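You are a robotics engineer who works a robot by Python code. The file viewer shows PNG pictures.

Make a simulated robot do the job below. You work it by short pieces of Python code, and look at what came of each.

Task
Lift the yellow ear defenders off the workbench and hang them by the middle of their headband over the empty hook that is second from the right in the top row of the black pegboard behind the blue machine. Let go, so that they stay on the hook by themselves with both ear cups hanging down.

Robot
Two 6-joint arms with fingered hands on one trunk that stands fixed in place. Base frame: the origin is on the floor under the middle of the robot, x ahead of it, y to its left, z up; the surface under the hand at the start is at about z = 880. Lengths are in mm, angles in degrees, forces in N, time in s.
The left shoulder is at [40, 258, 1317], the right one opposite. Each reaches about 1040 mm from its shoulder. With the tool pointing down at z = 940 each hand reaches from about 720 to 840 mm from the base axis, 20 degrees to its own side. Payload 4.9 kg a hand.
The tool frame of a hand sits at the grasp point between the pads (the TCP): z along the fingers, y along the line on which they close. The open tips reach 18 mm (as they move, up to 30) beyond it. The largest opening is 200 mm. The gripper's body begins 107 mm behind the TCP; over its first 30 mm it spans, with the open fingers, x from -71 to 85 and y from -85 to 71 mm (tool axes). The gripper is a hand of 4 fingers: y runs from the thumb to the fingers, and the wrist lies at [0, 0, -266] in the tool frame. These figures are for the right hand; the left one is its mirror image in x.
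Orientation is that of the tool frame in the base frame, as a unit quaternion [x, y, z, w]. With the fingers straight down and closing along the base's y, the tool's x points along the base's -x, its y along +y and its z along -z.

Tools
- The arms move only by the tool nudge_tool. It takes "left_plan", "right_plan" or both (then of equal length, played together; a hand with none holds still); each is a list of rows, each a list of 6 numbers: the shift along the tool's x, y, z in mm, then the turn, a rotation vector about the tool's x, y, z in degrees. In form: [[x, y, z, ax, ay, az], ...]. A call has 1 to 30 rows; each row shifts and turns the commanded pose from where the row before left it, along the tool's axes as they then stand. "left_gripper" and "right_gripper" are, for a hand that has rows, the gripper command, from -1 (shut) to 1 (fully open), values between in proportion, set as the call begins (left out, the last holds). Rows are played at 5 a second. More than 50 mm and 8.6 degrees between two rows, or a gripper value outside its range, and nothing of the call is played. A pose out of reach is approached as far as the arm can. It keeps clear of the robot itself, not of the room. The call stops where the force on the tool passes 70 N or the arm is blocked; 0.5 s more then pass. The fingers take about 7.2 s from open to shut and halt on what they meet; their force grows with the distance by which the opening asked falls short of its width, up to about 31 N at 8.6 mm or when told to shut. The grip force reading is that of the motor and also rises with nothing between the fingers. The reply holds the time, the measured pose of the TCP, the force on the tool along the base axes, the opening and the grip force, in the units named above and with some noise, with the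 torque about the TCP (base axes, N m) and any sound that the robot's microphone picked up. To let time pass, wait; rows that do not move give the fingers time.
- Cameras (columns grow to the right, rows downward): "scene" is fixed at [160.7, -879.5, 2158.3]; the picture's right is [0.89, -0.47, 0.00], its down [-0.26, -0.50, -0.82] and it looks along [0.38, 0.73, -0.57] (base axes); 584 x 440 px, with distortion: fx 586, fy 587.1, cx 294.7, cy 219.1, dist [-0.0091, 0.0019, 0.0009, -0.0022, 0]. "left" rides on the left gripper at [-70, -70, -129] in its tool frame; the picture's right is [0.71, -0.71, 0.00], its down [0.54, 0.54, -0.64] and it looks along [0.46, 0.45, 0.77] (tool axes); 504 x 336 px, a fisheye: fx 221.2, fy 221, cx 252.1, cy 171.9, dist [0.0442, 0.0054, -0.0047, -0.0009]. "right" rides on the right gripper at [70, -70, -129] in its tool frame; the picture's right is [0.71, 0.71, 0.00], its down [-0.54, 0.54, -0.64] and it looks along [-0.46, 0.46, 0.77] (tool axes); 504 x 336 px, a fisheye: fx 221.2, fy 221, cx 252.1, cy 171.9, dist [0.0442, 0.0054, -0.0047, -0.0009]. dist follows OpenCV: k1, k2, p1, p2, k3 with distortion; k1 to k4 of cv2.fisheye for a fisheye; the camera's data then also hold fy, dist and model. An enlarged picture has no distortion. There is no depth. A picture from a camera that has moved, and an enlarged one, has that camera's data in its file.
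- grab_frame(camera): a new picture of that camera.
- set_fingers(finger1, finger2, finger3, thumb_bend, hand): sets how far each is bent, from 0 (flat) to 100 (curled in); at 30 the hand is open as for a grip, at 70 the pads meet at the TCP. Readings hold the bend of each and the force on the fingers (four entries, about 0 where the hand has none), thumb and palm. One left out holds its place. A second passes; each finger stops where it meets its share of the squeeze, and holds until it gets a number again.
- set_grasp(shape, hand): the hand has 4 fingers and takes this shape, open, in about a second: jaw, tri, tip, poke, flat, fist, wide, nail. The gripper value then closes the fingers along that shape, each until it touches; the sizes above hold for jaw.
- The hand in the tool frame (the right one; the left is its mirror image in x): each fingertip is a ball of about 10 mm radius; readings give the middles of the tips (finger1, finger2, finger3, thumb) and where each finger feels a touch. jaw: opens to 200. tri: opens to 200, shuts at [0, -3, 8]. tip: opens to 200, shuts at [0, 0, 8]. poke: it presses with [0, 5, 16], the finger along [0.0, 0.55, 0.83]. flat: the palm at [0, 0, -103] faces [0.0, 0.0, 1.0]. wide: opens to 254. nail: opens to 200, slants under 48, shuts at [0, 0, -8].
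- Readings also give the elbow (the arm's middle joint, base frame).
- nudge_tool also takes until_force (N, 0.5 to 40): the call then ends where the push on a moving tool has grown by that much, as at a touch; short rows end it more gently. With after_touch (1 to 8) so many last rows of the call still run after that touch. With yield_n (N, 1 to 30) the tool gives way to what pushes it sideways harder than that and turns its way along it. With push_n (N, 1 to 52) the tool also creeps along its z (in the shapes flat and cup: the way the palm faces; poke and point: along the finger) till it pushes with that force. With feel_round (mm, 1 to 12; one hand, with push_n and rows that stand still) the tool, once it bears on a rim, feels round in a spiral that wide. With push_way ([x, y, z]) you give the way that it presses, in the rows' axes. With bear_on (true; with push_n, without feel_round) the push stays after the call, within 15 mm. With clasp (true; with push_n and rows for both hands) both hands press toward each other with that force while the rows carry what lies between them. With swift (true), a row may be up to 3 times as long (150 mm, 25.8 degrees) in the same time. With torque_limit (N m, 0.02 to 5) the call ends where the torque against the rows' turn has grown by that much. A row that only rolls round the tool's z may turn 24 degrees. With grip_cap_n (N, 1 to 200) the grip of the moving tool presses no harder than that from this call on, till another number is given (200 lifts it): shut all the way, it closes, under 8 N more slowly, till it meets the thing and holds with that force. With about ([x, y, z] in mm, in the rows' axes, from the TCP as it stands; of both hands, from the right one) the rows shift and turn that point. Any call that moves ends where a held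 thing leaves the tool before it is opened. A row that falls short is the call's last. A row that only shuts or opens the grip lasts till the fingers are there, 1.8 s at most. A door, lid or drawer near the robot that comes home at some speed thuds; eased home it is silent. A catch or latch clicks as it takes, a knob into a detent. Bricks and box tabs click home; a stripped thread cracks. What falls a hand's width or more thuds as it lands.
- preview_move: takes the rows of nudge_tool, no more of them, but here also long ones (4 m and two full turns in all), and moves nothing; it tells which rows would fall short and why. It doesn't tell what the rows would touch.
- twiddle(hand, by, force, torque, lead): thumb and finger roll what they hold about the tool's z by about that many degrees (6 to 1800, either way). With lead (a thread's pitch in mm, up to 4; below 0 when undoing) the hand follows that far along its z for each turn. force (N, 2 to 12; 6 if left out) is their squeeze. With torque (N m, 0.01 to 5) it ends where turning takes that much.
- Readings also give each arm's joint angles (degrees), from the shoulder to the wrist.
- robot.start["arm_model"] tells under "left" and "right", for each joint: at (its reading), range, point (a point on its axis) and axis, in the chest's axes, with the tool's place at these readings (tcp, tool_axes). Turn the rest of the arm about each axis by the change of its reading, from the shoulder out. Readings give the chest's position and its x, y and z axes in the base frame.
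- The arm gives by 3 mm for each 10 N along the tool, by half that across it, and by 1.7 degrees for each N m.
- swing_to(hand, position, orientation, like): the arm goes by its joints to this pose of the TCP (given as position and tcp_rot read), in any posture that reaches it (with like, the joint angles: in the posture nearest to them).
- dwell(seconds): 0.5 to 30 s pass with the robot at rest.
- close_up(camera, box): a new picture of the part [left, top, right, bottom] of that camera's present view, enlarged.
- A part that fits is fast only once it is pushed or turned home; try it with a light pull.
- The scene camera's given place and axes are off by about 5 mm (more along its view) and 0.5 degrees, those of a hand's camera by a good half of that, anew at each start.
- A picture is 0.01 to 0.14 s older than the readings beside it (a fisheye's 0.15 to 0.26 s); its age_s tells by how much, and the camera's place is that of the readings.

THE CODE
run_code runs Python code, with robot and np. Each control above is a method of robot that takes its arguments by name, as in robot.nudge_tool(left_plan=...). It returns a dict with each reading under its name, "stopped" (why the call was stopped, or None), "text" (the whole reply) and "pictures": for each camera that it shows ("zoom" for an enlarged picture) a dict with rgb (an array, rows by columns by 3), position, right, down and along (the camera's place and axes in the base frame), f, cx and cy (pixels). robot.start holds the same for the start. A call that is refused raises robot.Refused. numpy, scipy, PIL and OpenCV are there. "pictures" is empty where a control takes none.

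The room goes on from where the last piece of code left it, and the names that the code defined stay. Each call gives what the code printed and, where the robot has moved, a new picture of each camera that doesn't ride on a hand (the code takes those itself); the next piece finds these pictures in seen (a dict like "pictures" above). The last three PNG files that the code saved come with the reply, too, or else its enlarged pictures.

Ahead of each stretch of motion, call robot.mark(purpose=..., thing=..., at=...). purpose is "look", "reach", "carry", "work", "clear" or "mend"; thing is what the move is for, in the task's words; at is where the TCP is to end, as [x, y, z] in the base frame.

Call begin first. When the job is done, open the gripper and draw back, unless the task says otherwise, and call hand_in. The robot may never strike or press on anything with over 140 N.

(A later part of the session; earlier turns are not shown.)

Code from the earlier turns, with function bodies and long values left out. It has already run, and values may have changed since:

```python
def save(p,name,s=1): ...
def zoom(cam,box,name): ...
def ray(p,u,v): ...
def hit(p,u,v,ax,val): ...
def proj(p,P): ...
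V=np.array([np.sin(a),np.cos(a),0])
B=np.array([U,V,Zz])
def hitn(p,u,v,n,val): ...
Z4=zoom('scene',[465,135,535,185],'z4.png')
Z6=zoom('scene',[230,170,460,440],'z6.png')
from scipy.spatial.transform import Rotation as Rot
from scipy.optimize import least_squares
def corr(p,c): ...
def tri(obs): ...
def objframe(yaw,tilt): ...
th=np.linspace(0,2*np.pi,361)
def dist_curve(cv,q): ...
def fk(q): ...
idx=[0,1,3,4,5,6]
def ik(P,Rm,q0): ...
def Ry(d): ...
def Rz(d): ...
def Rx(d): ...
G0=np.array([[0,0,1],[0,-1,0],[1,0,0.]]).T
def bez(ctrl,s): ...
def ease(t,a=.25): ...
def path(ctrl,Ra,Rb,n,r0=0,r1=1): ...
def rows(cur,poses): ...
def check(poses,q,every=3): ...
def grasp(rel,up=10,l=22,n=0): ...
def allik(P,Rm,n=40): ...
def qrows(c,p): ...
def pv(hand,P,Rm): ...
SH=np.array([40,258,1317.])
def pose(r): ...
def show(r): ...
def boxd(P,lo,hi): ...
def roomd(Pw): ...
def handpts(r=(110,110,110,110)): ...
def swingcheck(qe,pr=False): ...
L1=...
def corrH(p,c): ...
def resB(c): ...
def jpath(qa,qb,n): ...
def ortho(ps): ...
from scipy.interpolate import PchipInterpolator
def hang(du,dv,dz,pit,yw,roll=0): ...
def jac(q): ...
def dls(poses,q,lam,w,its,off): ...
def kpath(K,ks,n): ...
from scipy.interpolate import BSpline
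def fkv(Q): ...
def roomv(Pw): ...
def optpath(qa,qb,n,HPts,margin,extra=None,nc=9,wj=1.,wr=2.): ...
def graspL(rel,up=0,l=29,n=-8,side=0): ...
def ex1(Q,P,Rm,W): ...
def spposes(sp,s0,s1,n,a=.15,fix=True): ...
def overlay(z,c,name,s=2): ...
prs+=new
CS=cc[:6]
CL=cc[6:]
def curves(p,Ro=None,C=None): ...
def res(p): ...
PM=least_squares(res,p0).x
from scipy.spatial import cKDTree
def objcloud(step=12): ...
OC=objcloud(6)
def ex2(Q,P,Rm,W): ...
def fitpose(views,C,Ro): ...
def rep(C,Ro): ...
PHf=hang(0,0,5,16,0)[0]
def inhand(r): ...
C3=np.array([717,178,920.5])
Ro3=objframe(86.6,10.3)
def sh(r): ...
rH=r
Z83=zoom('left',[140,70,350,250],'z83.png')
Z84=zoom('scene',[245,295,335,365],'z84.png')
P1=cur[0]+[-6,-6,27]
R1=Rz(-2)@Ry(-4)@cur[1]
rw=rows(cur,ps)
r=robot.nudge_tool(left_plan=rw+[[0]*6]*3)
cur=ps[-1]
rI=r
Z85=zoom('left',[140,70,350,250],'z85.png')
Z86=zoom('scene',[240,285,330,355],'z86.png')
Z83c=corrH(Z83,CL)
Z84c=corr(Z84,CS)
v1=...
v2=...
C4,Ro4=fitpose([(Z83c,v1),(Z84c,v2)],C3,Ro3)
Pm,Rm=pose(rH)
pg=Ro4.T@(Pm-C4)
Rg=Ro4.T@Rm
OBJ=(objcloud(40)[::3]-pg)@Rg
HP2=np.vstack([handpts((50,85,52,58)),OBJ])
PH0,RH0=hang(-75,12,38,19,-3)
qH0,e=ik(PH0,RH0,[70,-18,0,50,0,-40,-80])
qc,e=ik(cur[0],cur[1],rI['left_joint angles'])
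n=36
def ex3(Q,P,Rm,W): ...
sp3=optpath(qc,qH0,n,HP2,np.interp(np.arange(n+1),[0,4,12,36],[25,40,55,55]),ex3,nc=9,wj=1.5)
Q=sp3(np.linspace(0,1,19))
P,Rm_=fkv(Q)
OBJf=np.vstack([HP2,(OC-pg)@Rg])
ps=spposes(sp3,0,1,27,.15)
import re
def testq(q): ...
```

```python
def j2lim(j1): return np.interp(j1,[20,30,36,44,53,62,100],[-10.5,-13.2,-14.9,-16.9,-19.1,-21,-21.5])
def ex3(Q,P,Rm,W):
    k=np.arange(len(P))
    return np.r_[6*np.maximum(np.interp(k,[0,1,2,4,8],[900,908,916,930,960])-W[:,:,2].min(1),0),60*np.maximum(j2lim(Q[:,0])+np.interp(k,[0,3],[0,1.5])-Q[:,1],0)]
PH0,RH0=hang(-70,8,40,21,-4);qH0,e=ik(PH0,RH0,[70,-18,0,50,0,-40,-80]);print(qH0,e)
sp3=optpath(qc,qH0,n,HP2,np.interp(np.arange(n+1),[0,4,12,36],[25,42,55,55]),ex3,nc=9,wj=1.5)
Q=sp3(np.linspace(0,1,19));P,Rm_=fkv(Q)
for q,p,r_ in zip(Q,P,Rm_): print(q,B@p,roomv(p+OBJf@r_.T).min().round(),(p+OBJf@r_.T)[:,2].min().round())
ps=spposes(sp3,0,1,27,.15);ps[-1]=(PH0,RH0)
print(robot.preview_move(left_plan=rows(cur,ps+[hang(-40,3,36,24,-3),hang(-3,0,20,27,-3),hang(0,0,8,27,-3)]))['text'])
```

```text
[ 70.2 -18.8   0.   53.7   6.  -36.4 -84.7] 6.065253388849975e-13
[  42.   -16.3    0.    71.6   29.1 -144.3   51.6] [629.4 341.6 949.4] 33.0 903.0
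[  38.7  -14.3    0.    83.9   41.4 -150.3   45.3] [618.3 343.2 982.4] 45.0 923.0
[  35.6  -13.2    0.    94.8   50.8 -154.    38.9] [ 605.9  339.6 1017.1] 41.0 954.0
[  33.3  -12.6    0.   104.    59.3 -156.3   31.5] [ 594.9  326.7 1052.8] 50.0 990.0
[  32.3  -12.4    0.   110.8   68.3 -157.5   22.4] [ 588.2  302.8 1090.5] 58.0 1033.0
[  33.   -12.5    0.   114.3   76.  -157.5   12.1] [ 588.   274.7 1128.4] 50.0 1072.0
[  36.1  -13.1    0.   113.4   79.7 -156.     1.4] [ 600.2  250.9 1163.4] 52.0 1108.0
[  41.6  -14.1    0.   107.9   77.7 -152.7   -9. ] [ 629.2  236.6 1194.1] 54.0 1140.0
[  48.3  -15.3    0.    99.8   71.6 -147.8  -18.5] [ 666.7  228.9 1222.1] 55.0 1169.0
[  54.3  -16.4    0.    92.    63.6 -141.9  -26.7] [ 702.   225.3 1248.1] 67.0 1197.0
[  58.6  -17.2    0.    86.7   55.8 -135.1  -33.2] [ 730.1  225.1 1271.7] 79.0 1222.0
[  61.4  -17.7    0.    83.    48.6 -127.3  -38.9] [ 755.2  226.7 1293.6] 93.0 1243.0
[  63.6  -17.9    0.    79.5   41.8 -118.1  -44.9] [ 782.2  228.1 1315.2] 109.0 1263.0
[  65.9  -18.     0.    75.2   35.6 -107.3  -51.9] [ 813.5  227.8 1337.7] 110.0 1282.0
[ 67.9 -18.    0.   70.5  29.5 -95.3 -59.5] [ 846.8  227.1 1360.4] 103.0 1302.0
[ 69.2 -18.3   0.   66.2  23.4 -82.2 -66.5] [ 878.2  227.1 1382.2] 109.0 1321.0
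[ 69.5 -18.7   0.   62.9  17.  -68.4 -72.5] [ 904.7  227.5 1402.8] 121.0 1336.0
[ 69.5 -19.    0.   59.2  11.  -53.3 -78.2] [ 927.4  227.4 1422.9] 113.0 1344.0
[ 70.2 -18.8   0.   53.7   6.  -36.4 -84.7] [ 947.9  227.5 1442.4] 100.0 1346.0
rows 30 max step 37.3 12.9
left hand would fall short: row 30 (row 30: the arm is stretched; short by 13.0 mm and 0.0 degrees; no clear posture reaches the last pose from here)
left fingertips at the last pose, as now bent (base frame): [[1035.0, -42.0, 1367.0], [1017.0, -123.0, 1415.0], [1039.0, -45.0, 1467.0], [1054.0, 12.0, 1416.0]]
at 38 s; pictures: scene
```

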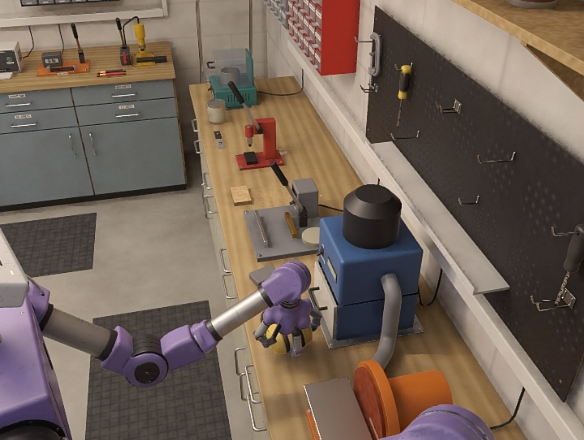

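```python
base=spposes(sp3,0,1,16,.05);base[-1]=(PH0,RH0)
for pit,yw in [(27,-3),(32,-3)]:
    for du in [-12,-8,-5,-2,0,3,6,10]:
        tail=[hang(du-k,0,8+k*.6,pit,yw) for k in (40,25,15,8,4,2,1,0,0,0)]
        t=robot.preview_move(left_plan=qrows(cur,base+tail))['text'].split('\n')[0]
        print(pit,du,np.linalg.norm(tail[-1][0]-266*tail[-1][1][:,2]-SH).round(1),t[:170])
```

```text
27 -12 763.0 every row is in reach
27 -8 766.9 every row is in reach
27 -5 769.9 every row is in reach
27 -2 772.8 every row is in reach
27 0 774.8 every row is in reach
27 3 777.8 left hand would fall short: row 22, 23, 24, 25, 26 (row 22: the arm is stretched; short by 4.0 mm and 0.0 degrees; no clear posture reaches the last pose from here)
27 6 780.7 left hand would fall short: row 21, 22, 23, 24, 25, 26 (row 21: the arm is stretched; short by 5.0 mm and 0.0 degrees; no clear posture reaches the last pose from here)
27 10 784.7 left hand would fall short: row 20, 21, 22, 23, 24, 25, 26 (row 20: the arm is stretched; short by 6.0 mm and 0.0 degrees; no clear posture reaches the last pose from her
32 -12 760.1 every row is in reach
32 -8 764.1 every row is in reach
32 -5 767.0 every row is in reach
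32 -2 770.0 every row is in reach
32 0 771.9 every row is in reach
32 3 774.9 every row is in reach
32 6 777.8 left hand would fall short: row 22, 23, 24, 25, 26 (row 22: the arm is stretched; short by 4.0 mm and 0.0 degrees; no clear posture reaches the last pose from here)
32 10 781.7 left hand would fall short: row 21, 22, 23, 24, 25, 26 (row 21: the arm is stretched; short by 7.0 mm and 0.0 degrees; no clear posture reaches the last pose from here)
at 38 s; pictures: scene
```

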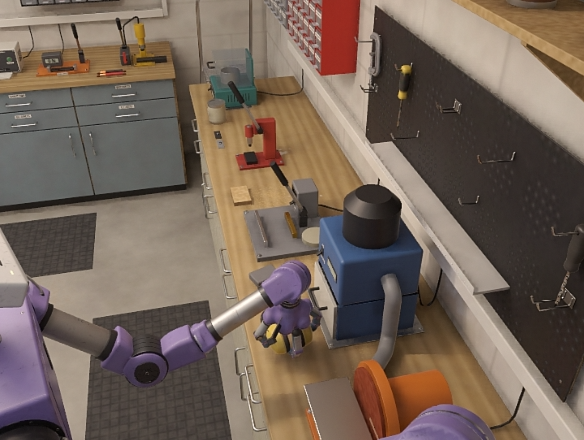

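```python
def relsim(uc,pit,mu,T=2.0,dt=1e-4):
    uc,pit,mu=[np.array(x,float).ravel() for x in np.broadcast_arrays(uc,pit,mu)]
    m=.225;I=m*.05**2;rb=.004;rh=.0025;hw=.015;hb=.115
    H=np.array([[1.124,1.5185],[1.046,1.5235],[1.0385,1.539]])
    t=np.radians(pit);eu=lambda t:np.c_[np.sin(t),np.cos(t)];en=lambda t:np.c_[np.cos(t),-np.sin(t)]
    Bc=np.c_[uc/1000,0*uc]+rb*eu(t);fe=Bc+hw*en(t);Bc[:,1]+=np.interp(fe[:,0],H[1::-1,0],H[1::-1,1])+rb+rh-fe[:,1]
    for _ in range(200):
        s=np.clip(((H[2]-Bc)*en(t)).sum(1),-hw,hw);d=np.linalg.norm(Bc+s[:,None]*en(t)-H[2],axis=1);Bc[:,1]+=1e-4*(d<rb+rh)
    X=Bc-hb*eu(t);Vv=0*X;w=0*t;umin=uc.copy();vimp=0*t
    for k in range(int(T/dt)):
        E=eu(t);N=en(t);Bc=X+hb*E;F=np.c_[0*t,0*t-m*9.81];Tq=-2e-4*w;cs=[]
        for sg in (-1,1):
            p=Bc+sg*hw*N
            for a0,a1 in [(H[0],H[1]),(H[1],H[2])]:
                s=np.clip((p-a0)@(a1-a0)/((a1-a0)@(a1-a0)),0,1);cs.append((p,a0+s[:,None]*(a1-a0)))
        s=np.clip(((H[2]-Bc)*N).sum(1),-hw,hw);cs.append((Bc+s[:,None]*N,H[2]+0*Bc))
        con=[]
        for p,q in cs:
            d=np.linalg.norm(p-q,axis=1);n_=(p-q)/d[:,None];con.append((p-rb*n_,n_,rb+rh-d))
        pc=X-.02*E+[.042,0];con.append((pc,np.c_[0*t-1,0*t],pc[:,0]-1.131))
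        for p,n_,pen in con:
            r_=p-X;v=Vv+w[:,None]*np.c_[r_[:,1],-r_[:,0]];vn=(v*n_).sum(1);fn=np.maximum(2e4*pen-60*vn,0)*(pen>0);tt=np.c_[n_[:,1],-n_[:,0]]
            f=fn[:,None]*n_+np.clip(-200*(v*tt).sum(1),-mu*fn,mu*fn)[:,None]*tt;F+=f;Tq=Tq+r_[:,1]*f[:,0]-r_[:,0]*f[:,1]
        vimp=np.maximum(vimp,-vn*(pen>0));Vv+=F/m*dt;w+=Tq/I*dt;X+=Vv*dt;t=t+w*dt;umin=np.minimum(umin,Bc[:,0]*1000)
    return np.c_[uc,pit,mu*10,Bc*1000,np.degrees(t),umin,vimp*100]
g=np.array([(u+e_,p,mu) for u,p in [(1058,21),(1064.5,27),(1067.5,32)] for e_ in (0,-5,-10) for mu in (.15,.4,.8)])
print(relsim(*g.T))
```

```text
[[1058.    21.     1.5 1093.6 1526.9    3.6 1058.    36.2]
 [1058.    21.     4.  1067.8 1528.9    5.2 1058.    20.3]
 [1058.    21.     8.  1067.4 1528.6    4.2 1058.    -0. ]
 [1053.    21.     1.5 1093.8 1526.9    3.6 1053.    29. ]
 [1053.    21.     4.  1066.9 1528.9    2.3 1053.    -0. ]
 [1053.    21.     8.  1066.2 1528.7    4.  1053.    -0. ]
 [1048.    21.     1.5 1051.1 1544.3    5.2 1048.    -0. ]
 [1048.    21.     4.  1051.  1544.3    5.2 1048.    -0. ]
 [1048.    21.     8.  1051.  1544.3    5.2 1048.    -0. ]
 [1064.5   27.     1.5 1094.2 1526.9    3.6 1059.    43.6]
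 [1064.5   27.     4.  1068.2 1529.7    8.4 1060.6   35.6]
 [1064.5   27.     8.  1068.1 1529.9    8.8 1063.3   39.8]
 [1059.5   27.     1.5 1096.2 1526.7    3.6 1058.2   47.2]
 [1059.5   27.     4.  1068.1 1529.5    7.7 1058.7   35.5]
 [1059.5   27.     8.  1067.9 1529.4    7.3 1059.5   28.3]
 [1054.5   27.     1.5 1096.5 1526.7    3.6 1054.5   51.2]
 [1054.5   27.     4.  1068.1 1529.3    6.6 1054.5   38.2]
 [1054.5   27.     8.  1067.8 1529.     5.5 1054.5   -0. ]
 [1067.5   32.     1.5 1096.5 1526.7    3.6 1058.2   51.1]
 [1067.5   32.     4.  1068.3 1529.7    8.4 1059.2   41.9]
 [1067.5   32.     8.  1068.5 1529.9    9.3 1064.9   56.5]
 [1062.5   32.     1.5 1094.1 1526.9    3.6 1057.4   54.4]
 [1062.5   32.     4.  1068.3 1529.6    8.  1058.    43.7]
 [1062.5   32.     8.  1068.2 1529.8    8.8 1061.4   46.4]
 [1057.5   32.     1.5 1092.5 1527.     3.6 1056.2   57.4]
 [1057.5   32.     4.  1068.3 1529.5    7.6 1056.6   45.7]
 [1057.5   32.     8.  1067.9 1529.5    7.5 1057.5   38.8]]
at 38 s; pictures: none, as the robot has not moved
```

```python
ps=spposes(sp3,0,1,30,.15);ps[-1]=(PH0,RH0);rw=rows(cur,ps)
t=robot.preview_move(left_plan=rw)['text'];print(t)
PHf=hang(-7,0,8,23,-3)[0]
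if t.startswith('every'):
    robot.mark(purpose='carry',thing='yellow ear defenders',at=PHf.round().tolist())
    r=robot.nudge_tool(left_plan=rw);show(r);cur=ps[-1] if r['stopped'] is None else pose(r);print(cur[0])
    r=robot.dwell(seconds=0.5);sh(r);rJ=r
    Cx,Rx_=inhand(r);c=curves(PM,Rx_,Cx)[0]
    Z4c=corr(Z4,CS);HOOK=np.array([hitn(Z4c,*q,V,206) for q in [(411,162),(395,218),(385,226),(133,241),(122,232),(111,187)]]);print(HOOK@B.T);c['hook']=HOOK
    Z90=zoom('left',[150,80,400,300],'z90.png');overlay(corrH(Z90,CL),c,'z90.png')
    Z91=zoom('scene',[380,130,530,250],'z91.png');overlay(corr(Z91,CS),c,'z91.png')
```

```text
rows 30 max step 33.5 11.6
every row is in reach
left fingertips at the last pose, as now bent (base frame): [[986.0, -22.0, 1394.0], [962.0, -101.0, 1443.0], [980.0, -21.0, 1495.0], [1001.0, 34.0, 1444.0]]
Traceback (most recent call last):
  File "code58", line 7, in <module>
    r=robot.nudge_tool(left_plan=rw);show(r);cur=ps[-1] if r['stopped'] is None else pose(r);print(cur[0])
Refused: row 6 steps farther than a row can; nothing moved
at 38 s; pictures: scene
```

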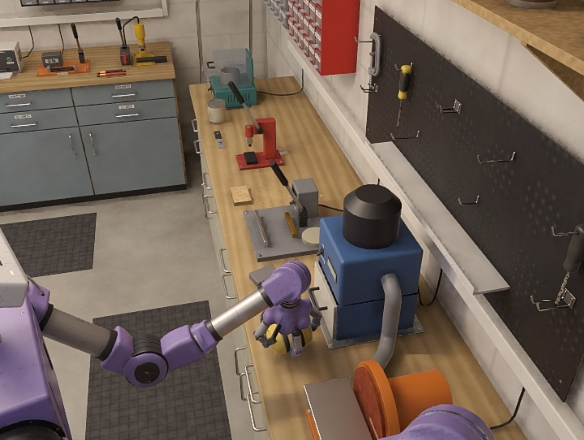

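```python
def optpath2(qa,qb,n,HPts,margin,extra,init,nc=9,wj=1.,wr=2.):
    kn=np.r_[[0]*3,np.linspace(0,1,nc-2),[1]*3];Bm=BSpline(kn,np.eye(nc),3)(np.linspace(0,1,n+1))
    g=np.array([kn[i+1:i+4].mean() for i in range(nc)]);C=init(g);C[0]=qa;C[-1]=qb
    def mk(x): D=C.copy();D[1:-1,idx]=x.reshape(-1,6);return D
    def f(x):
        Q=Bm@mk(x);P,Rm=fkv(Q);W=P[:,None]+np.einsum('nij,kj->nki',Rm,HPts)
        d=roomv(W.reshape(-1,3)).reshape(n+1,-1).min(1)
        return np.concatenate([np.diff(P,axis=0).ravel(),wr*np.degrees(np.diff(Rm,axis=0)).ravel()/1.41,wj*np.diff(Q,axis=0).ravel(),4*np.maximum(margin-d,0),20*np.maximum(np.abs(Q[:,5])-156,0),20*np.maximum(Q[:,3]-130,0),extra(Q,P,Rm,W)])
    s=least_squares(f,C[1:-1][:,idx].ravel(),max_nfev=150);print('cost',s.cost);return BSpline(kn,mk(s.x),3)
def even(sp,n,a=.15,w=3.5):
    ss=np.linspace(0,1,300);P,Rm=fkv(sp(ss));dp=np.linalg.norm(np.diff(P,axis=0),axis=1);dr=np.degrees((Rot.from_matrix(Rm[:-1]).inv()*Rot.from_matrix(Rm[1:])).magnitude())
    print('length',dp.sum(),'turn',dr.sum());L=np.r_[0,np.cumsum(np.hypot(dp,w*dr))];s=np.interp([ease(i/n,a)*L[-1] for i in range(1,n+1)],L,ss);P,Rm=fkv(sp(s));return list(zip(P,Rm)),sp(s)
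init=PchipInterpolator([0,.4,.7,1],np.array([qc,[34,-12,0,115,35,-115,-5],[48,-15,0,98,22,-76,-53],qH0]))
sp3=optpath2(qc,qH0,n,HP2,np.interp(np.arange(n+1),[0,4,12,36],[25,38,48,48]),ex3,init,wj=1.,wr=4.)
ps,Q=even(sp3,30);ps[-1]=(PH0,RH0);rw=rows(cur,ps)
for q,(p,r_) in list(zip(Q,ps))[1::2]: print(q,B@p,np.round(B@r_[:,2],2).tolist(),np.round(B@r_[:,0],2).tolist(),roomv(p+OBJf@r_.T).min().round(),(p+OBJf@r_.T)[:,2].min().round())
print(robot.preview_move(left_plan=rw)['text'])
```

```text
cost 11033.973536028525
length 699.5445357764493 turn 125.2610837081765
rows 30 max step 28.4 5.2
[  42.1  -15.9    0.    73.8   31.6 -146.    50.8] [629.8 344.  961.6] [0.03, 0.23, -0.97] [-0.14, 0.96, 0.23] 31.0 913.0
[  42.   -15.1    0.    80.    36.4 -149.5   47.5] [630.7 352.3 998.3] [0.11, 0.21, -0.97] [-0.07, 0.98, 0.21] 32.0 946.0
[  41.7  -14.7    0.    89.    37.6 -150.6   40.5] [ 629.9  365.6 1052.7] [0.23, 0.23, -0.95] [0.01, 0.97, 0.23] 42.0 1002.0
[  41.8  -14.8    0.    97.    35.9 -149.1   31.8] [ 627.2  377.3 1108. ] [0.36, 0.25, -0.9] [0.06, 0.95, 0.3] 48.0 1057.0
[  42.6  -15.1    0.   103.2   33.2 -145.4   21.8] [ 627.   384.3 1163. ] [0.49, 0.27, -0.83] [0.11, 0.92, 0.37] 48.0 1109.0
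[  44.5  -15.5    0.   106.3   28.9 -138.1    9.6] [ 638.9  384.5 1215.4] [0.61, 0.28, -0.74] [0.16, 0.87, 0.46] 61.0 1161.0
[  47.   -16.1    0.   105.9   24.  -127.9   -3.3] [ 664.9  378.8 1261.7] [0.71, 0.28, -0.65] [0.2, 0.8, 0.57] 59.0 1206.0
[  49.5  -16.7    0.   103.    19.4 -116.5  -15.9] [ 699.8  368.2 1300.9] [0.8, 0.26, -0.55] [0.23, 0.71, 0.67] 47.0 1245.0
[  51.9  -17.3    0.    98.2   15.8 -104.3  -28. ] [ 741.3  351.7 1331.3] [0.87, 0.22, -0.45] [0.24, 0.6, 0.76] 47.0 1276.0
[ 54.3 -17.9   0.   92.   12.8 -91.6 -39.5] [ 785.6  331.  1355.9] [0.92, 0.18, -0.35] [0.23, 0.49, 0.84] 47.0 1294.0
[ 57.  -18.4   0.   84.7   9.9 -78.4 -50.8] [ 829.4  307.5 1378.9] [0.96, 0.14, -0.25] [0.18, 0.36, 0.91] 59.0 1306.0
[ 60.2 -18.9   0.   76.2   7.4 -64.5 -62. ] [ 871.8  281.4 1401.2] [0.99, 0.09, -0.14] [0.12, 0.24, 0.96] 84.0 1317.0
[ 64.5 -19.1   0.   66.    5.7 -50.3 -73.3] [ 911.9  253.3 1422.9] [1.0, 0.04, -0.03] [0.03, 0.11, 0.99] 107.0 1331.0
[ 68.5 -18.9   0.   57.2   5.7 -40.1 -81.6] [ 938.8  233.7 1437.4] [1.0, -0.0, 0.03] [-0.03, 0.02, 1.0] 100.0 1342.0
[ 70.2 -18.8   0.   53.7   6.  -36.4 -84.7] [ 947.9  227.5 1442.4] [1.0, -0.02, 0.06] [-0.06, -0.01, 1.0] 100.0 1346.0
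every row is in reach
left fingertips at the last pose, as now bent (base frame): [[986.0, -22.0, 1394.0], [962.0, -101.0, 1443.0], [980.0, -22.0, 1494.0], [1000.0, 34.0, 1443.0]]
at 38 s; pictures: scene
```

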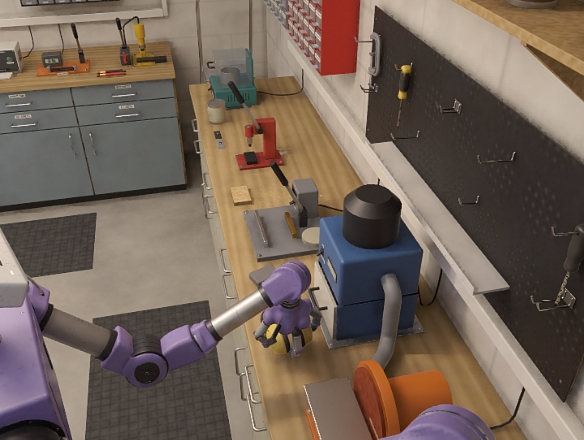

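```python
cyl={f'c{z}':np.c_[905+78*np.cos(th),465+78*np.sin(th),0*th+z]@B for z in (1185,1310)}
cyl['top']=np.array([[770,332,1185],[1025,332,1185],[1025,572,1185],[770,572,1185],[770,332,1185]],float)@B
overlay(corrH(L1,CL),cyl,'m1.png');overlay(corr(Z6,CS),cyl,'m2.png')
```

```text
at 38 s; pictures: m1.png, m2.png
```

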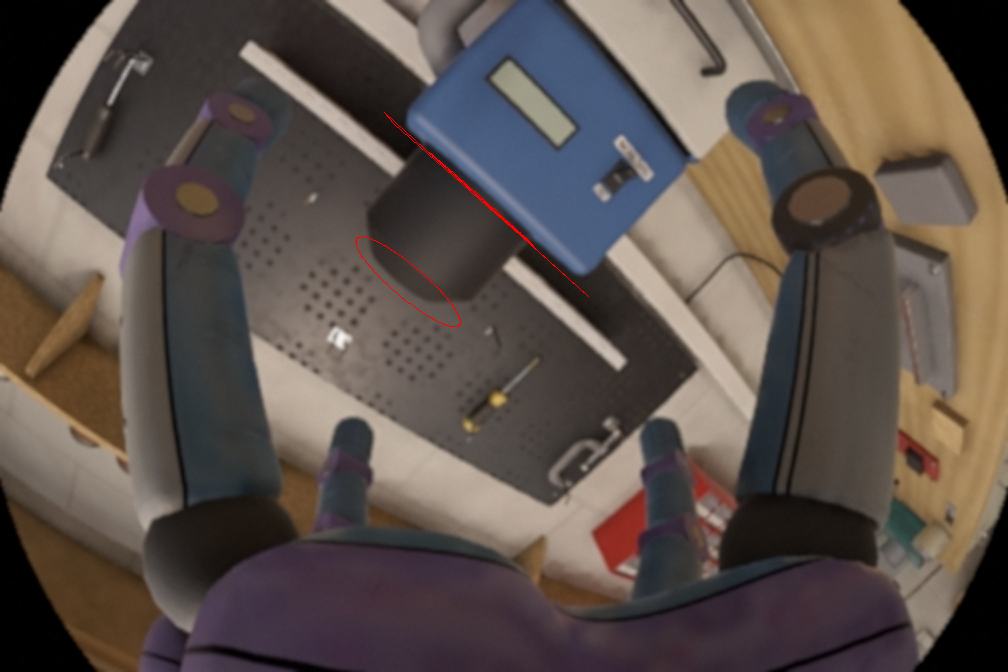

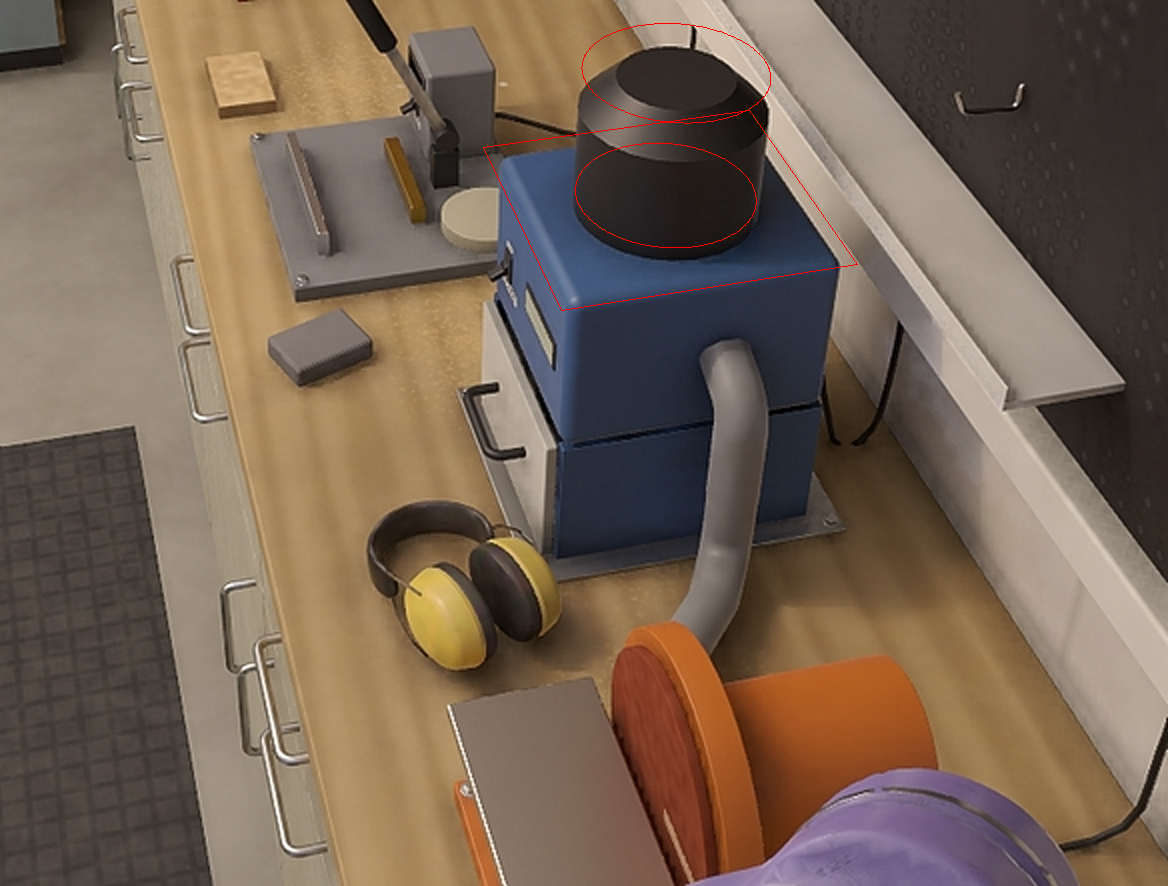

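```python
robot.mark(purpose='carry',thing='yellow ear defenders',at=PHf.round().tolist())
r=robot.nudge_tool(left_plan=rw);show(r);cur=ps[-1] if r['stopped'] is None else pose(r);print(cur[0])
r=robot.dwell(seconds=0.5);sh(r);rJ=r
Cx,Rx_=inhand(r);c=curves(PM,Rx_,Cx)[0]
Z4c=corr(Z4,CS);HOOK=np.array([hitn(Z4c,*q,V,206) for q in [(411,162),(395,218),(385,226),(133,241),(122,232),(111,187)]]);print(HOOK@B.T);c['hook']=HOOK
Z90=zoom('left',[150,80,400,300],'z90.png');overlay(corrH(Z90,CL),c,'z90.png')
Z91=zoom('scene',[380,130,530,250],'z91.png');overlay(corr(Z91,CS),c,'z91.png')
```

```text
stopped None
  time_s: 44.3
  left_position: [974.4, -20.5, 1440.8]
  left_tcp_rot: [0.68, -0.098, 0.72, 0.095]
  left_force: [-0.9, -0.4, -2.7]
  left_moment: [0.03, -0.01, 0.03]
  left_opening: 60.8
  left_grasp_force: 24.8
  left_shape: fingers
  left_bend: [54.0, 41.0, 53.0, 53.0]
  left_finger forces: [10.6, 7.3, 12.4, 0.1, 18.8, 0.0]
  left_fingertips: [[-48.8, -1.1, 9.5], [0.5, 81.0, 9.8], [52.1, -1.2, 8.7], [0.1, -59.5, 11.5]]
  left_touch: [[-42.7, -5.7, 9.5], [0.9, 73.8, 10.9], [46.4, -4.1, 9.4], [0.2, -51.8, 10.7]]
  left_joint angles: [70.2, -19.0, 0.0, 53.6, 5.8, -36.6, -84.7]
  left_elbow: [381.2, 135.7, 1226.9]
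  left joints allow a turn about the tool's z of: [80.0, -250.0]
[ 974.6  -17.9 1442.4]
44.8 None pos [974.4, -20.3, 1440.4] F [0.06, -0.22, -2.13] M [0.03, 0.0, 0.02] 
  bend [54.0, 41.0, 53.0, 53.0] ff [10.7, 7.3, 12.4, 0.0, 18.9, 0.0] 
  tips [[-48.8, -1.1, 9.5], [0.5, 81.0, 9.8], [52.1, -1.2, 8.7], [0.1, -59.5, 11.5]] 
  touch [[-43.2, -5.2, 9.0], [1.1, 73.9, 10.8], [45.9, -3.8, 10.0], [0.5, -52.0, 10.2]] []
[[1127.9  206.  1535.8]
 [1127.1  206.  1518.7]
 [1124.6  206.  1516.6]
 [1048.5  206.  1522.1]
 [1044.6  206.  1525.3]
 [1038.6  206.  1539.7]]
z90.png (504, 504, 3) {'position': array([ 873.1,   80.7, 1365.4]), 'right': array([0.2, 0.7, 0.7]), 'down': array([-0.8, -0.3,  0.5]), 'along': array([ 0.6, -0.6,  0.5]), 'f': 354.3, 'cx': 194.9, 'cy': 208.1, 'age_s': 0.232}
z91.png (443, 584, 3) {'position': array([ 160.7, -879.5, 2158.3]), 'right': array([ 0.9, -0.5,  0. ]), 'down': array([-0.3, -0.5, -0.8]), 'along': array([ 0.4,  0.7, -0.6]), 'f': 2159.4, 'cx': -301.0, 'cy': 329.1, 'age_s': 0.067}
at 45 s; pictures: scene, z90.png, z91.png
```

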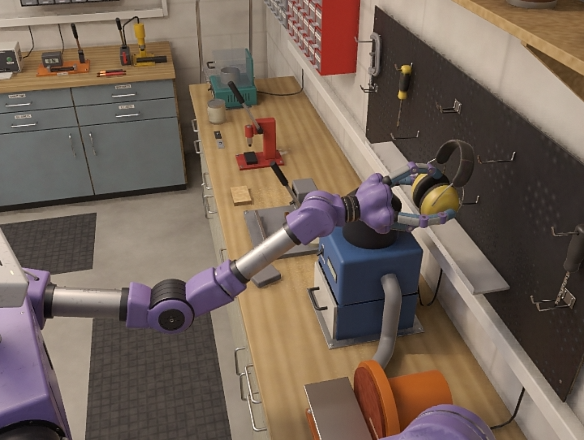

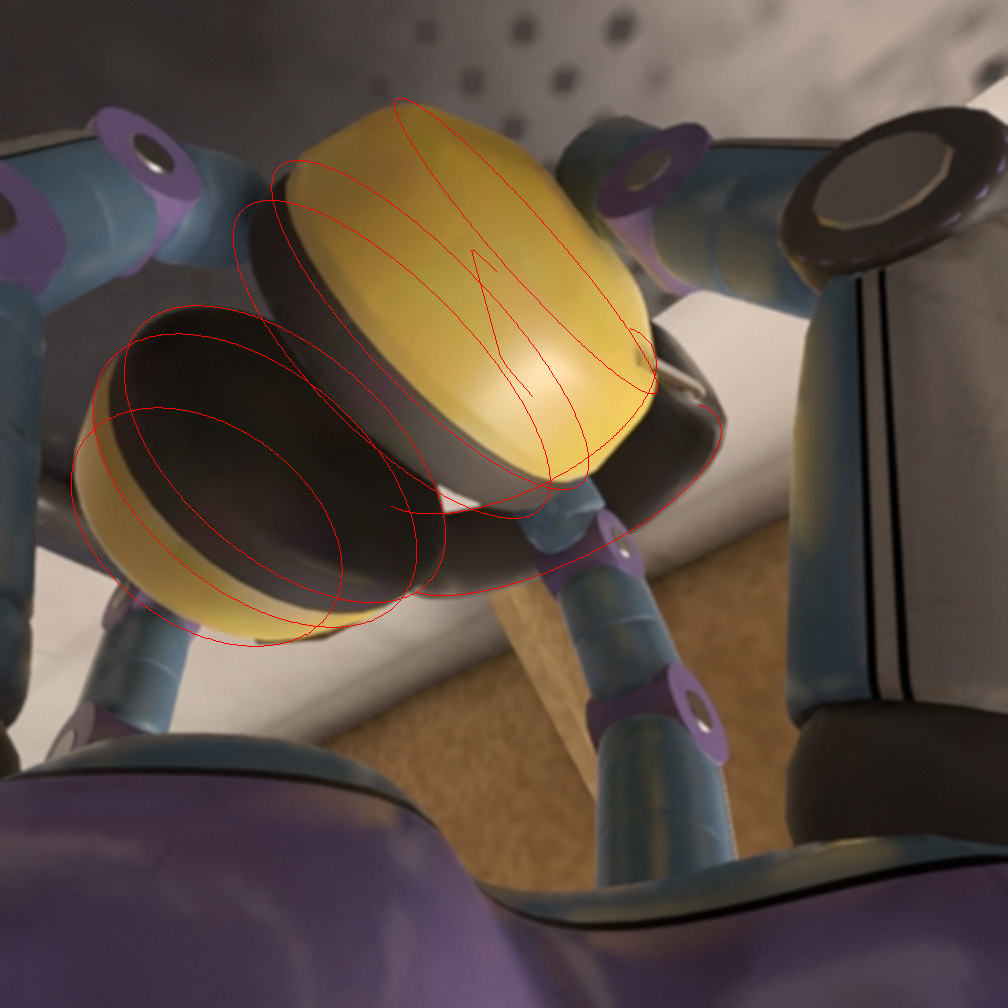

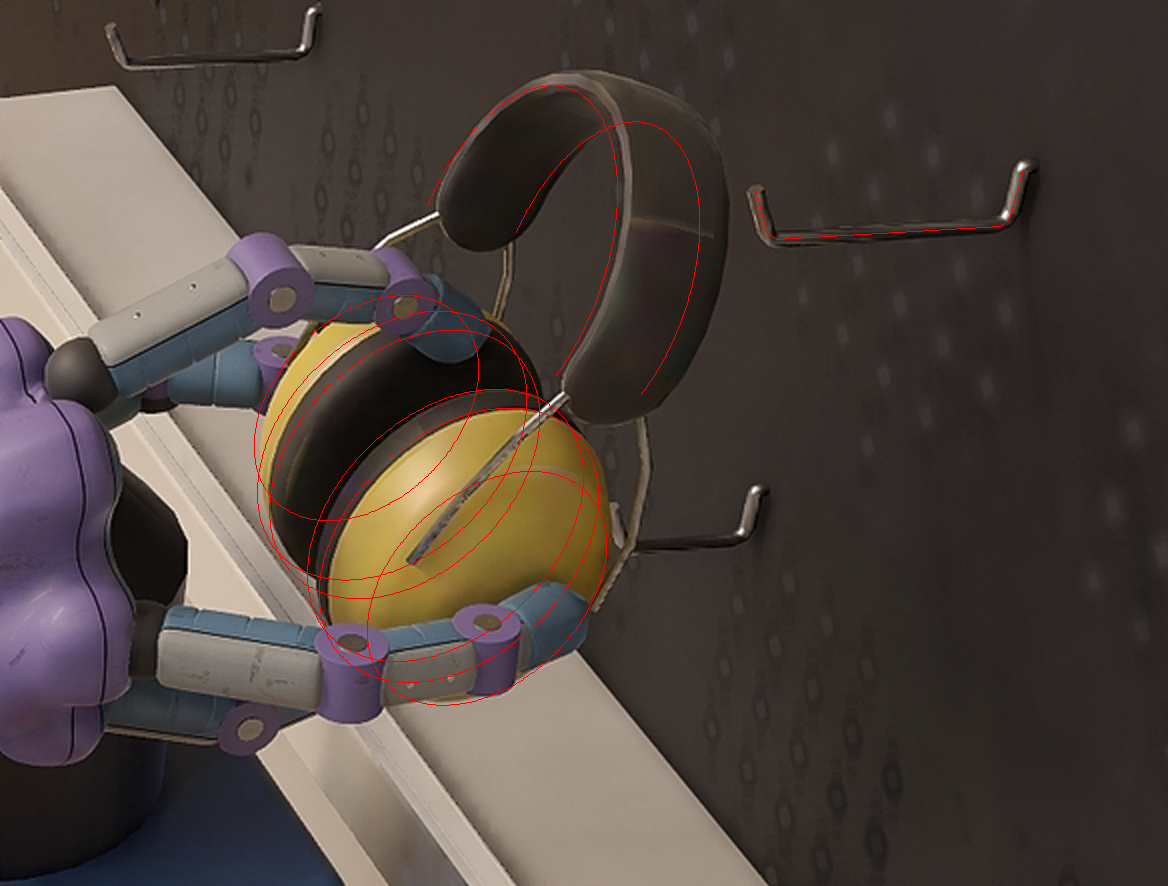

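```python
L9=robot.grab_frame(camera='left')['pictures']['left'];L9c=corrH(L9,CL)
PP={}
for nm,s,l in prs[:9]: PP[nm]=tri([(corr(s[0],CS),*s[1:]),(corrH(l[0],CL),*l[1:])])[0]
for k,v in PP.items(): print(k,B@v,proj(L9c,v))
overlay(L9c,{'piv':np.array(list(PP.values()))},'l9.png')
Z92=zoom('left',[330,40,450,130],'z92.png');overlay(corrH(Z92,CL),{'piv':np.array([PP['d1'],PP['d2']])},'z92.png')
Z93=zoom('left',[200,0,300,70],'z93.png');overlay(corrH(Z93,CL),{'piv':np.array([PP['smalltip'],PP['smallbend']])},'z93.png')
```

```text
smalltip [1073.3  306.  1359.7] [[250.1  -8.8]]
smallbend [1124.8  304.8 1341.3] [[237.6 -16.4]]
longtip [1039.6  687.3 1360.4] [[ 475.  -123.6]]
longbend [1127.2  687.7 1340. ] [[ 432.1 -132.2]]
righttip [1036.7  -75.6 1540.2] [[181.6 243.3]]
tray [1032.3  107.  1218.4] [[41.1 72.8]]
sdtip [1103.8  786.9 1322.9] [[ 456.5 -138.6]]
d1 [1074.1  494.9 1537.7] [[455.   25.1]]
d2 [1074.6  472.8 1537.8] [[444.2  33. ]]
z92.png (504, 504, 3) {'position': array([ 873.1,   80.7, 1365.4]), 'right': array([0.2, 0.7, 0.7]), 'down': array([-0.8, -0.3,  0.5]), 'along': array([ 0.6, -0.6,  0.5]), 'f': 498.9, 'cx': -184.3, 'cy': 531.0, 'age_s': 0.232}
z93.png (504, 504, 3) {'position': array([ 873.1,   80.7, 1365.4]), 'right': array([0.2, 0.7, 0.7]), 'down': array([-0.8, -0.3,  0.5]), 'along': array([ 0.6, -0.6,  0.5]), 'f': 898.9, 'cx': 262.9, 'cy': 907.2, 'age_s': 0.232}
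at 45 s; pictures: l9.png, z92.png, z93.png
```

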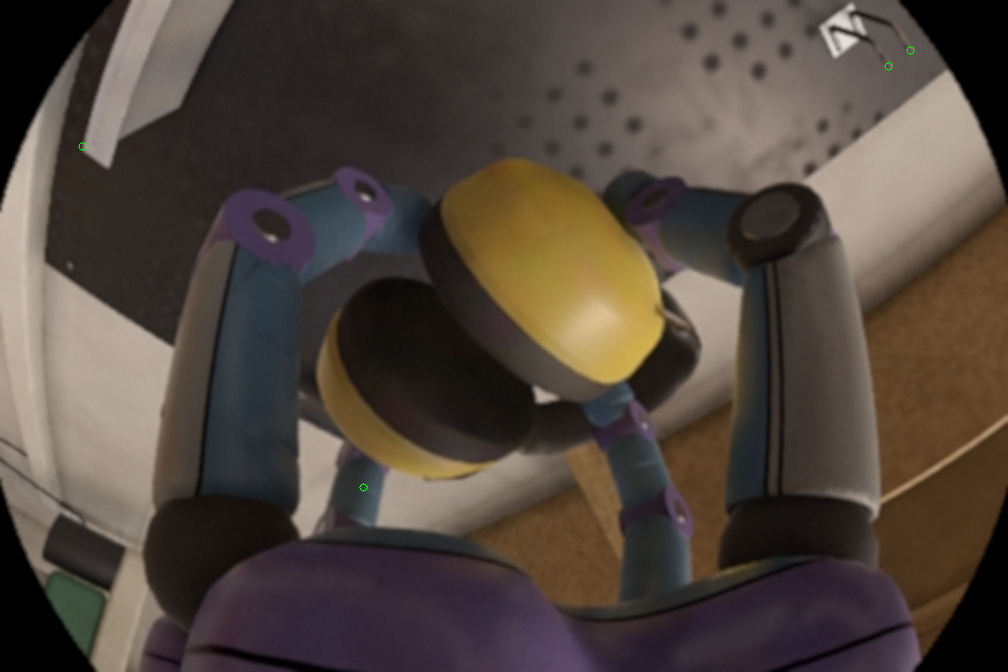

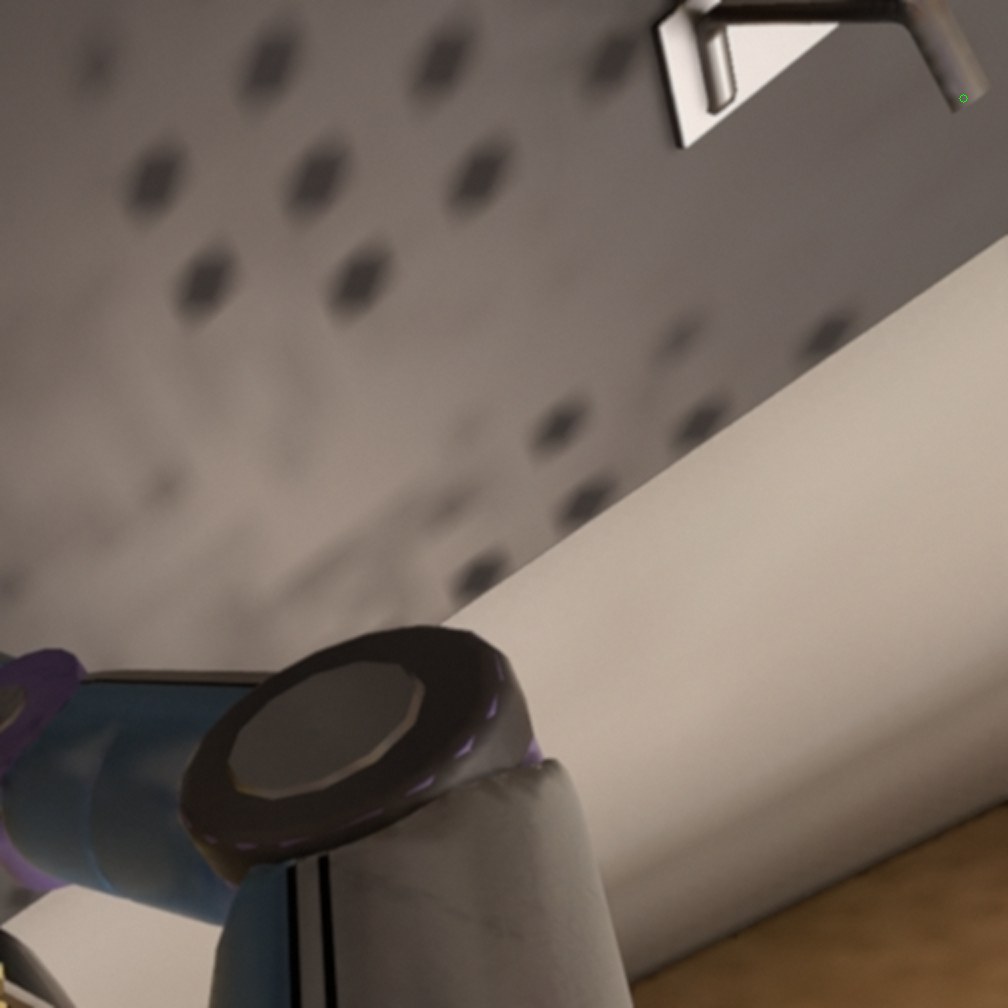

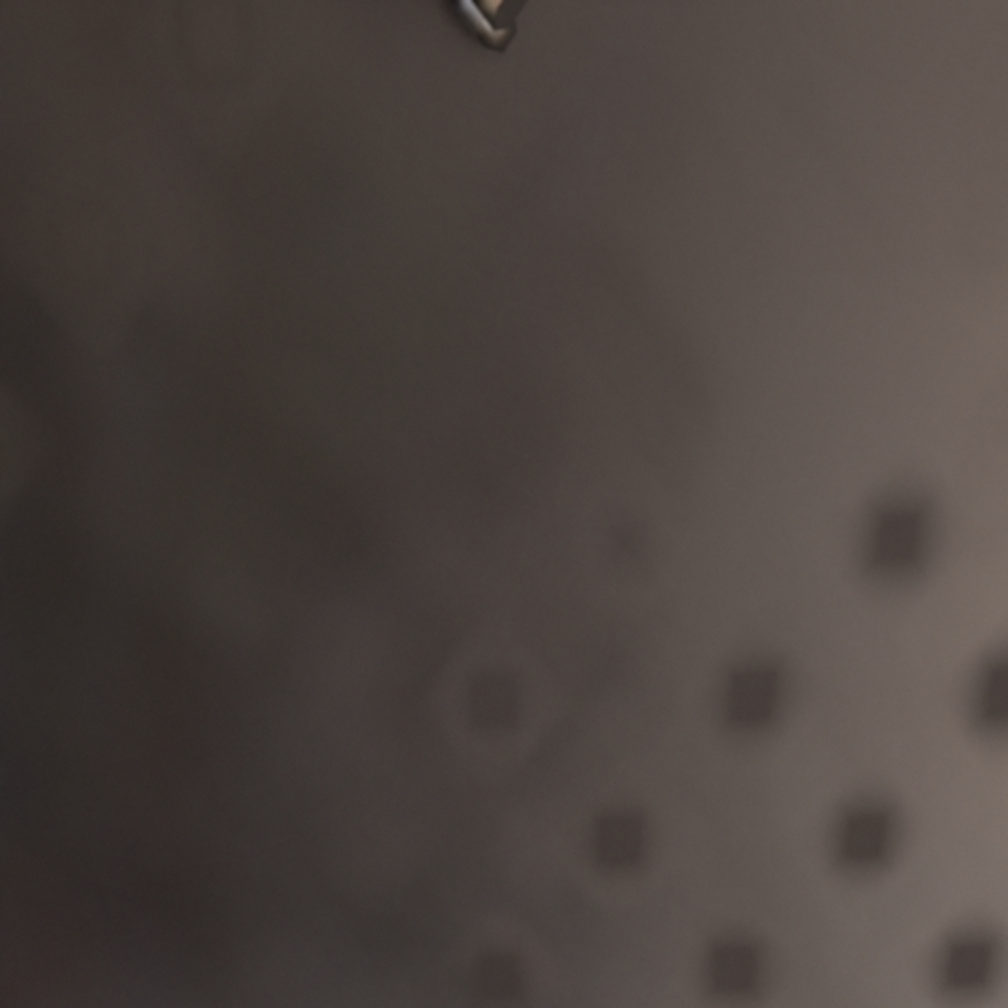

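```python
off=pose(rJ)[0]-cur[0];print(off)
def hg(*a): P,R_=hang(*a);return P-off,R_
def wd(*a): P,R_=hang(*a);return np.linalg.norm(P-266*R_[:,2]-SH).round(1)
for pit in (22,23,24,25): print(pit,[wd(du,0,8,pit,-3) for du in (-9,-8,-7,-6,-5)])
K=[(-70,8,38,21,-4),(-30,0,38,23,-3),(-9,0,34,23.5,-3),(-7.5,0,12,23.5,-3)]
n_=14;A=[bez(K,ease(i/n_,.3)) for i in range(1,n_+1)]
hk=np.vstack([np.linspace(HOOK[i],HOOK[i+1],30) for i in range(5)]);ht=cKDTree(hk);OCf=(objcloud(2)-pg)@Rg
for a_ in A:
    P,R_=hang(*a_);print(a_,wd(*a_),(ht.query(P+OCf@R_.T)[0].min()-2.5).round(1),(ht.query(P+handpts((50,85,52,58))@R_.T)[0].min()-2.5).round(1))
ps=[hg(*a_) for a_ in A];rw=rows(cur,ps);print(robot.preview_move(left_plan=rw)['text'])
```

```text
[-0.2 -2.4 -2. ]
22 [np.float64(772.5), np.float64(773.5), np.float64(774.5), np.float64(775.4), np.float64(776.4)]
23 [np.float64(770.9), np.float64(771.9), np.float64(772.8), np.float64(773.8), np.float64(774.8)]
24 [np.float64(769.4), np.float64(770.4), np.float64(771.4), np.float64(772.4), np.float64(773.4)]
25 [np.float64(768.1), np.float64(769.1), np.float64(770.1), np.float64(771.1), np.float64(772.1)]
[-68.6   7.7  38.   21.1  -4. ] 718.5 25.2 79.9
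[-64.3   6.9  38.   21.3  -3.9] 722.4 21.7 76.2
[-57.6   5.7  37.8  21.6  -3.7] 728.6 16.8 70.3
[-48.8   4.2  37.4  22.   -3.5] 736.7 12.7 63.0
[-39.5   2.8  36.6  22.4  -3.3] 745.2 12.9 55.7
[-31.3   1.7  35.2  22.7  -3.2] 752.7 16.8 50.3
[-24.3   1.   33.2  23.   -3.1] 759.0 15.9 46.7
[-18.5   0.5  30.6  23.2  -3.1] 764.1 15.7 45.0
[-13.9   0.2  27.2  23.3  -3. ] 768.0 16.3 44.9
[-10.6   0.1  22.9  23.4  -3. ] 770.6 12.6 45.9
[-8.7  0.  18.6 23.5 -3. ] 771.8 8.6 47.7
[-7.9  0.  15.1 23.5 -3. ] 772.1 5.5 49.8
[-7.6  0.  12.8 23.5 -3. ] 772.1 3.7 51.3
[-7.5  0.  12.  23.5 -3. ] 772.1 3.1 51.8
rows 14 max step 8.6 0.4
every row is in reach
left fingertips at the last pose, as now bent (base frame): [[1037.0, -40.0, 1369.0], [1017.0, -120.0, 1418.0], [1036.0, -41.0, 1470.0], [1053.0, 15.0, 1419.0]]
at 45 s; pictures: scene
```

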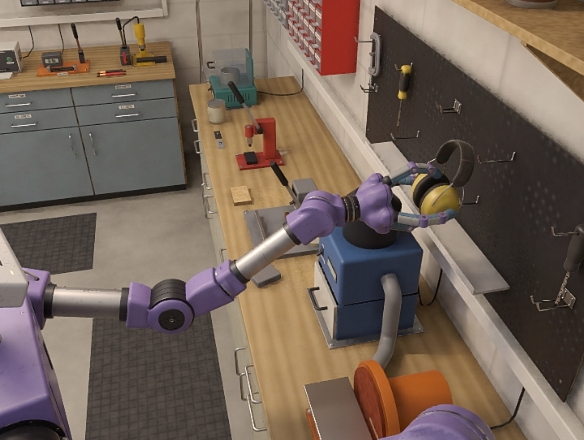

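```python
PHf=hang(-7.5,0,5,23.5,-3)[0]
robot.mark(purpose='carry',thing='yellow ear defenders',at=PHf.round().tolist())
r=robot.nudge_tool(left_plan=rw+[[0]*6]*3);sh(r);print(r['left_joint angles']);cur=ps[-1] if r['stopped'] is None else pose(r);rK=r
Cx,Rx_=inhand(r);print('crown',B@(Cx+Rx_@[0,0,131]),'off',pose(r)[0]-cur[0]);c=curves(PM,Rx_,Cx)[0];c['hook']=HOOK
Z95=zoom('scene',[430,130,530,230],'z95.png');save(Z95,'z95.png',2)
Z96=zoom('scene',[450,130,530,190],'z96.png');overlay(corr(Z96,CS),c,'z96.png')
```

```text
48.3 None pos [1028.3, -39.3, 1417.3] F [-0.22, 0.16, -2.07] M [0.03, -0.01, -0.01] 
  bend [54.0, 41.0, 53.0, 53.0] ff [10.5, 7.2, 12.4, 0.0, 18.7, 0.0] 
  tips [[-48.8, -1.1, 9.5], [0.5, 81.0, 9.8], [52.1, -1.2, 8.7], [0.1, -59.5, 11.5]] 
  touch [[-43.1, -4.8, 8.9], [0.9, 73.4, 10.6], [45.7, -4.0, 10.3], [0.3, -51.6, 10.8]] []
[88.4, -17.5, 0.0, 17.0, -5.8, -17.5, -77.3]
crown [1059.9  206.2 1536.4] off [ 0.4 -1.1 -1.5]
z95.png (443, 584, 3) {'position': array([ 160.7, -879.5, 2158.3]), 'right': array([ 0.9, -0.5,  0. ]), 'down': array([-0.3, -0.5, -0.8]), 'along': array([ 0.4,  0.7, -0.6]), 'f': 2589.4, 'cx': -530.1, 'cy': 394.7, 'age_s': 0.086}
z96.png (443, 584, 3) {'position': array([ 160.7, -879.5, 2158.3]), 'right': array([ 0.9, -0.5,  0. ]), 'down': array([-0.3, -0.5, -0.8]), 'along': array([ 0.4,  0.7, -0.6]), 'f': 4238.8, 'cx': -1126.5, 'cy': 649.8, 'age_s': 0.086}
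at 48 s; pictures: scene, z95.png, z96.png
```

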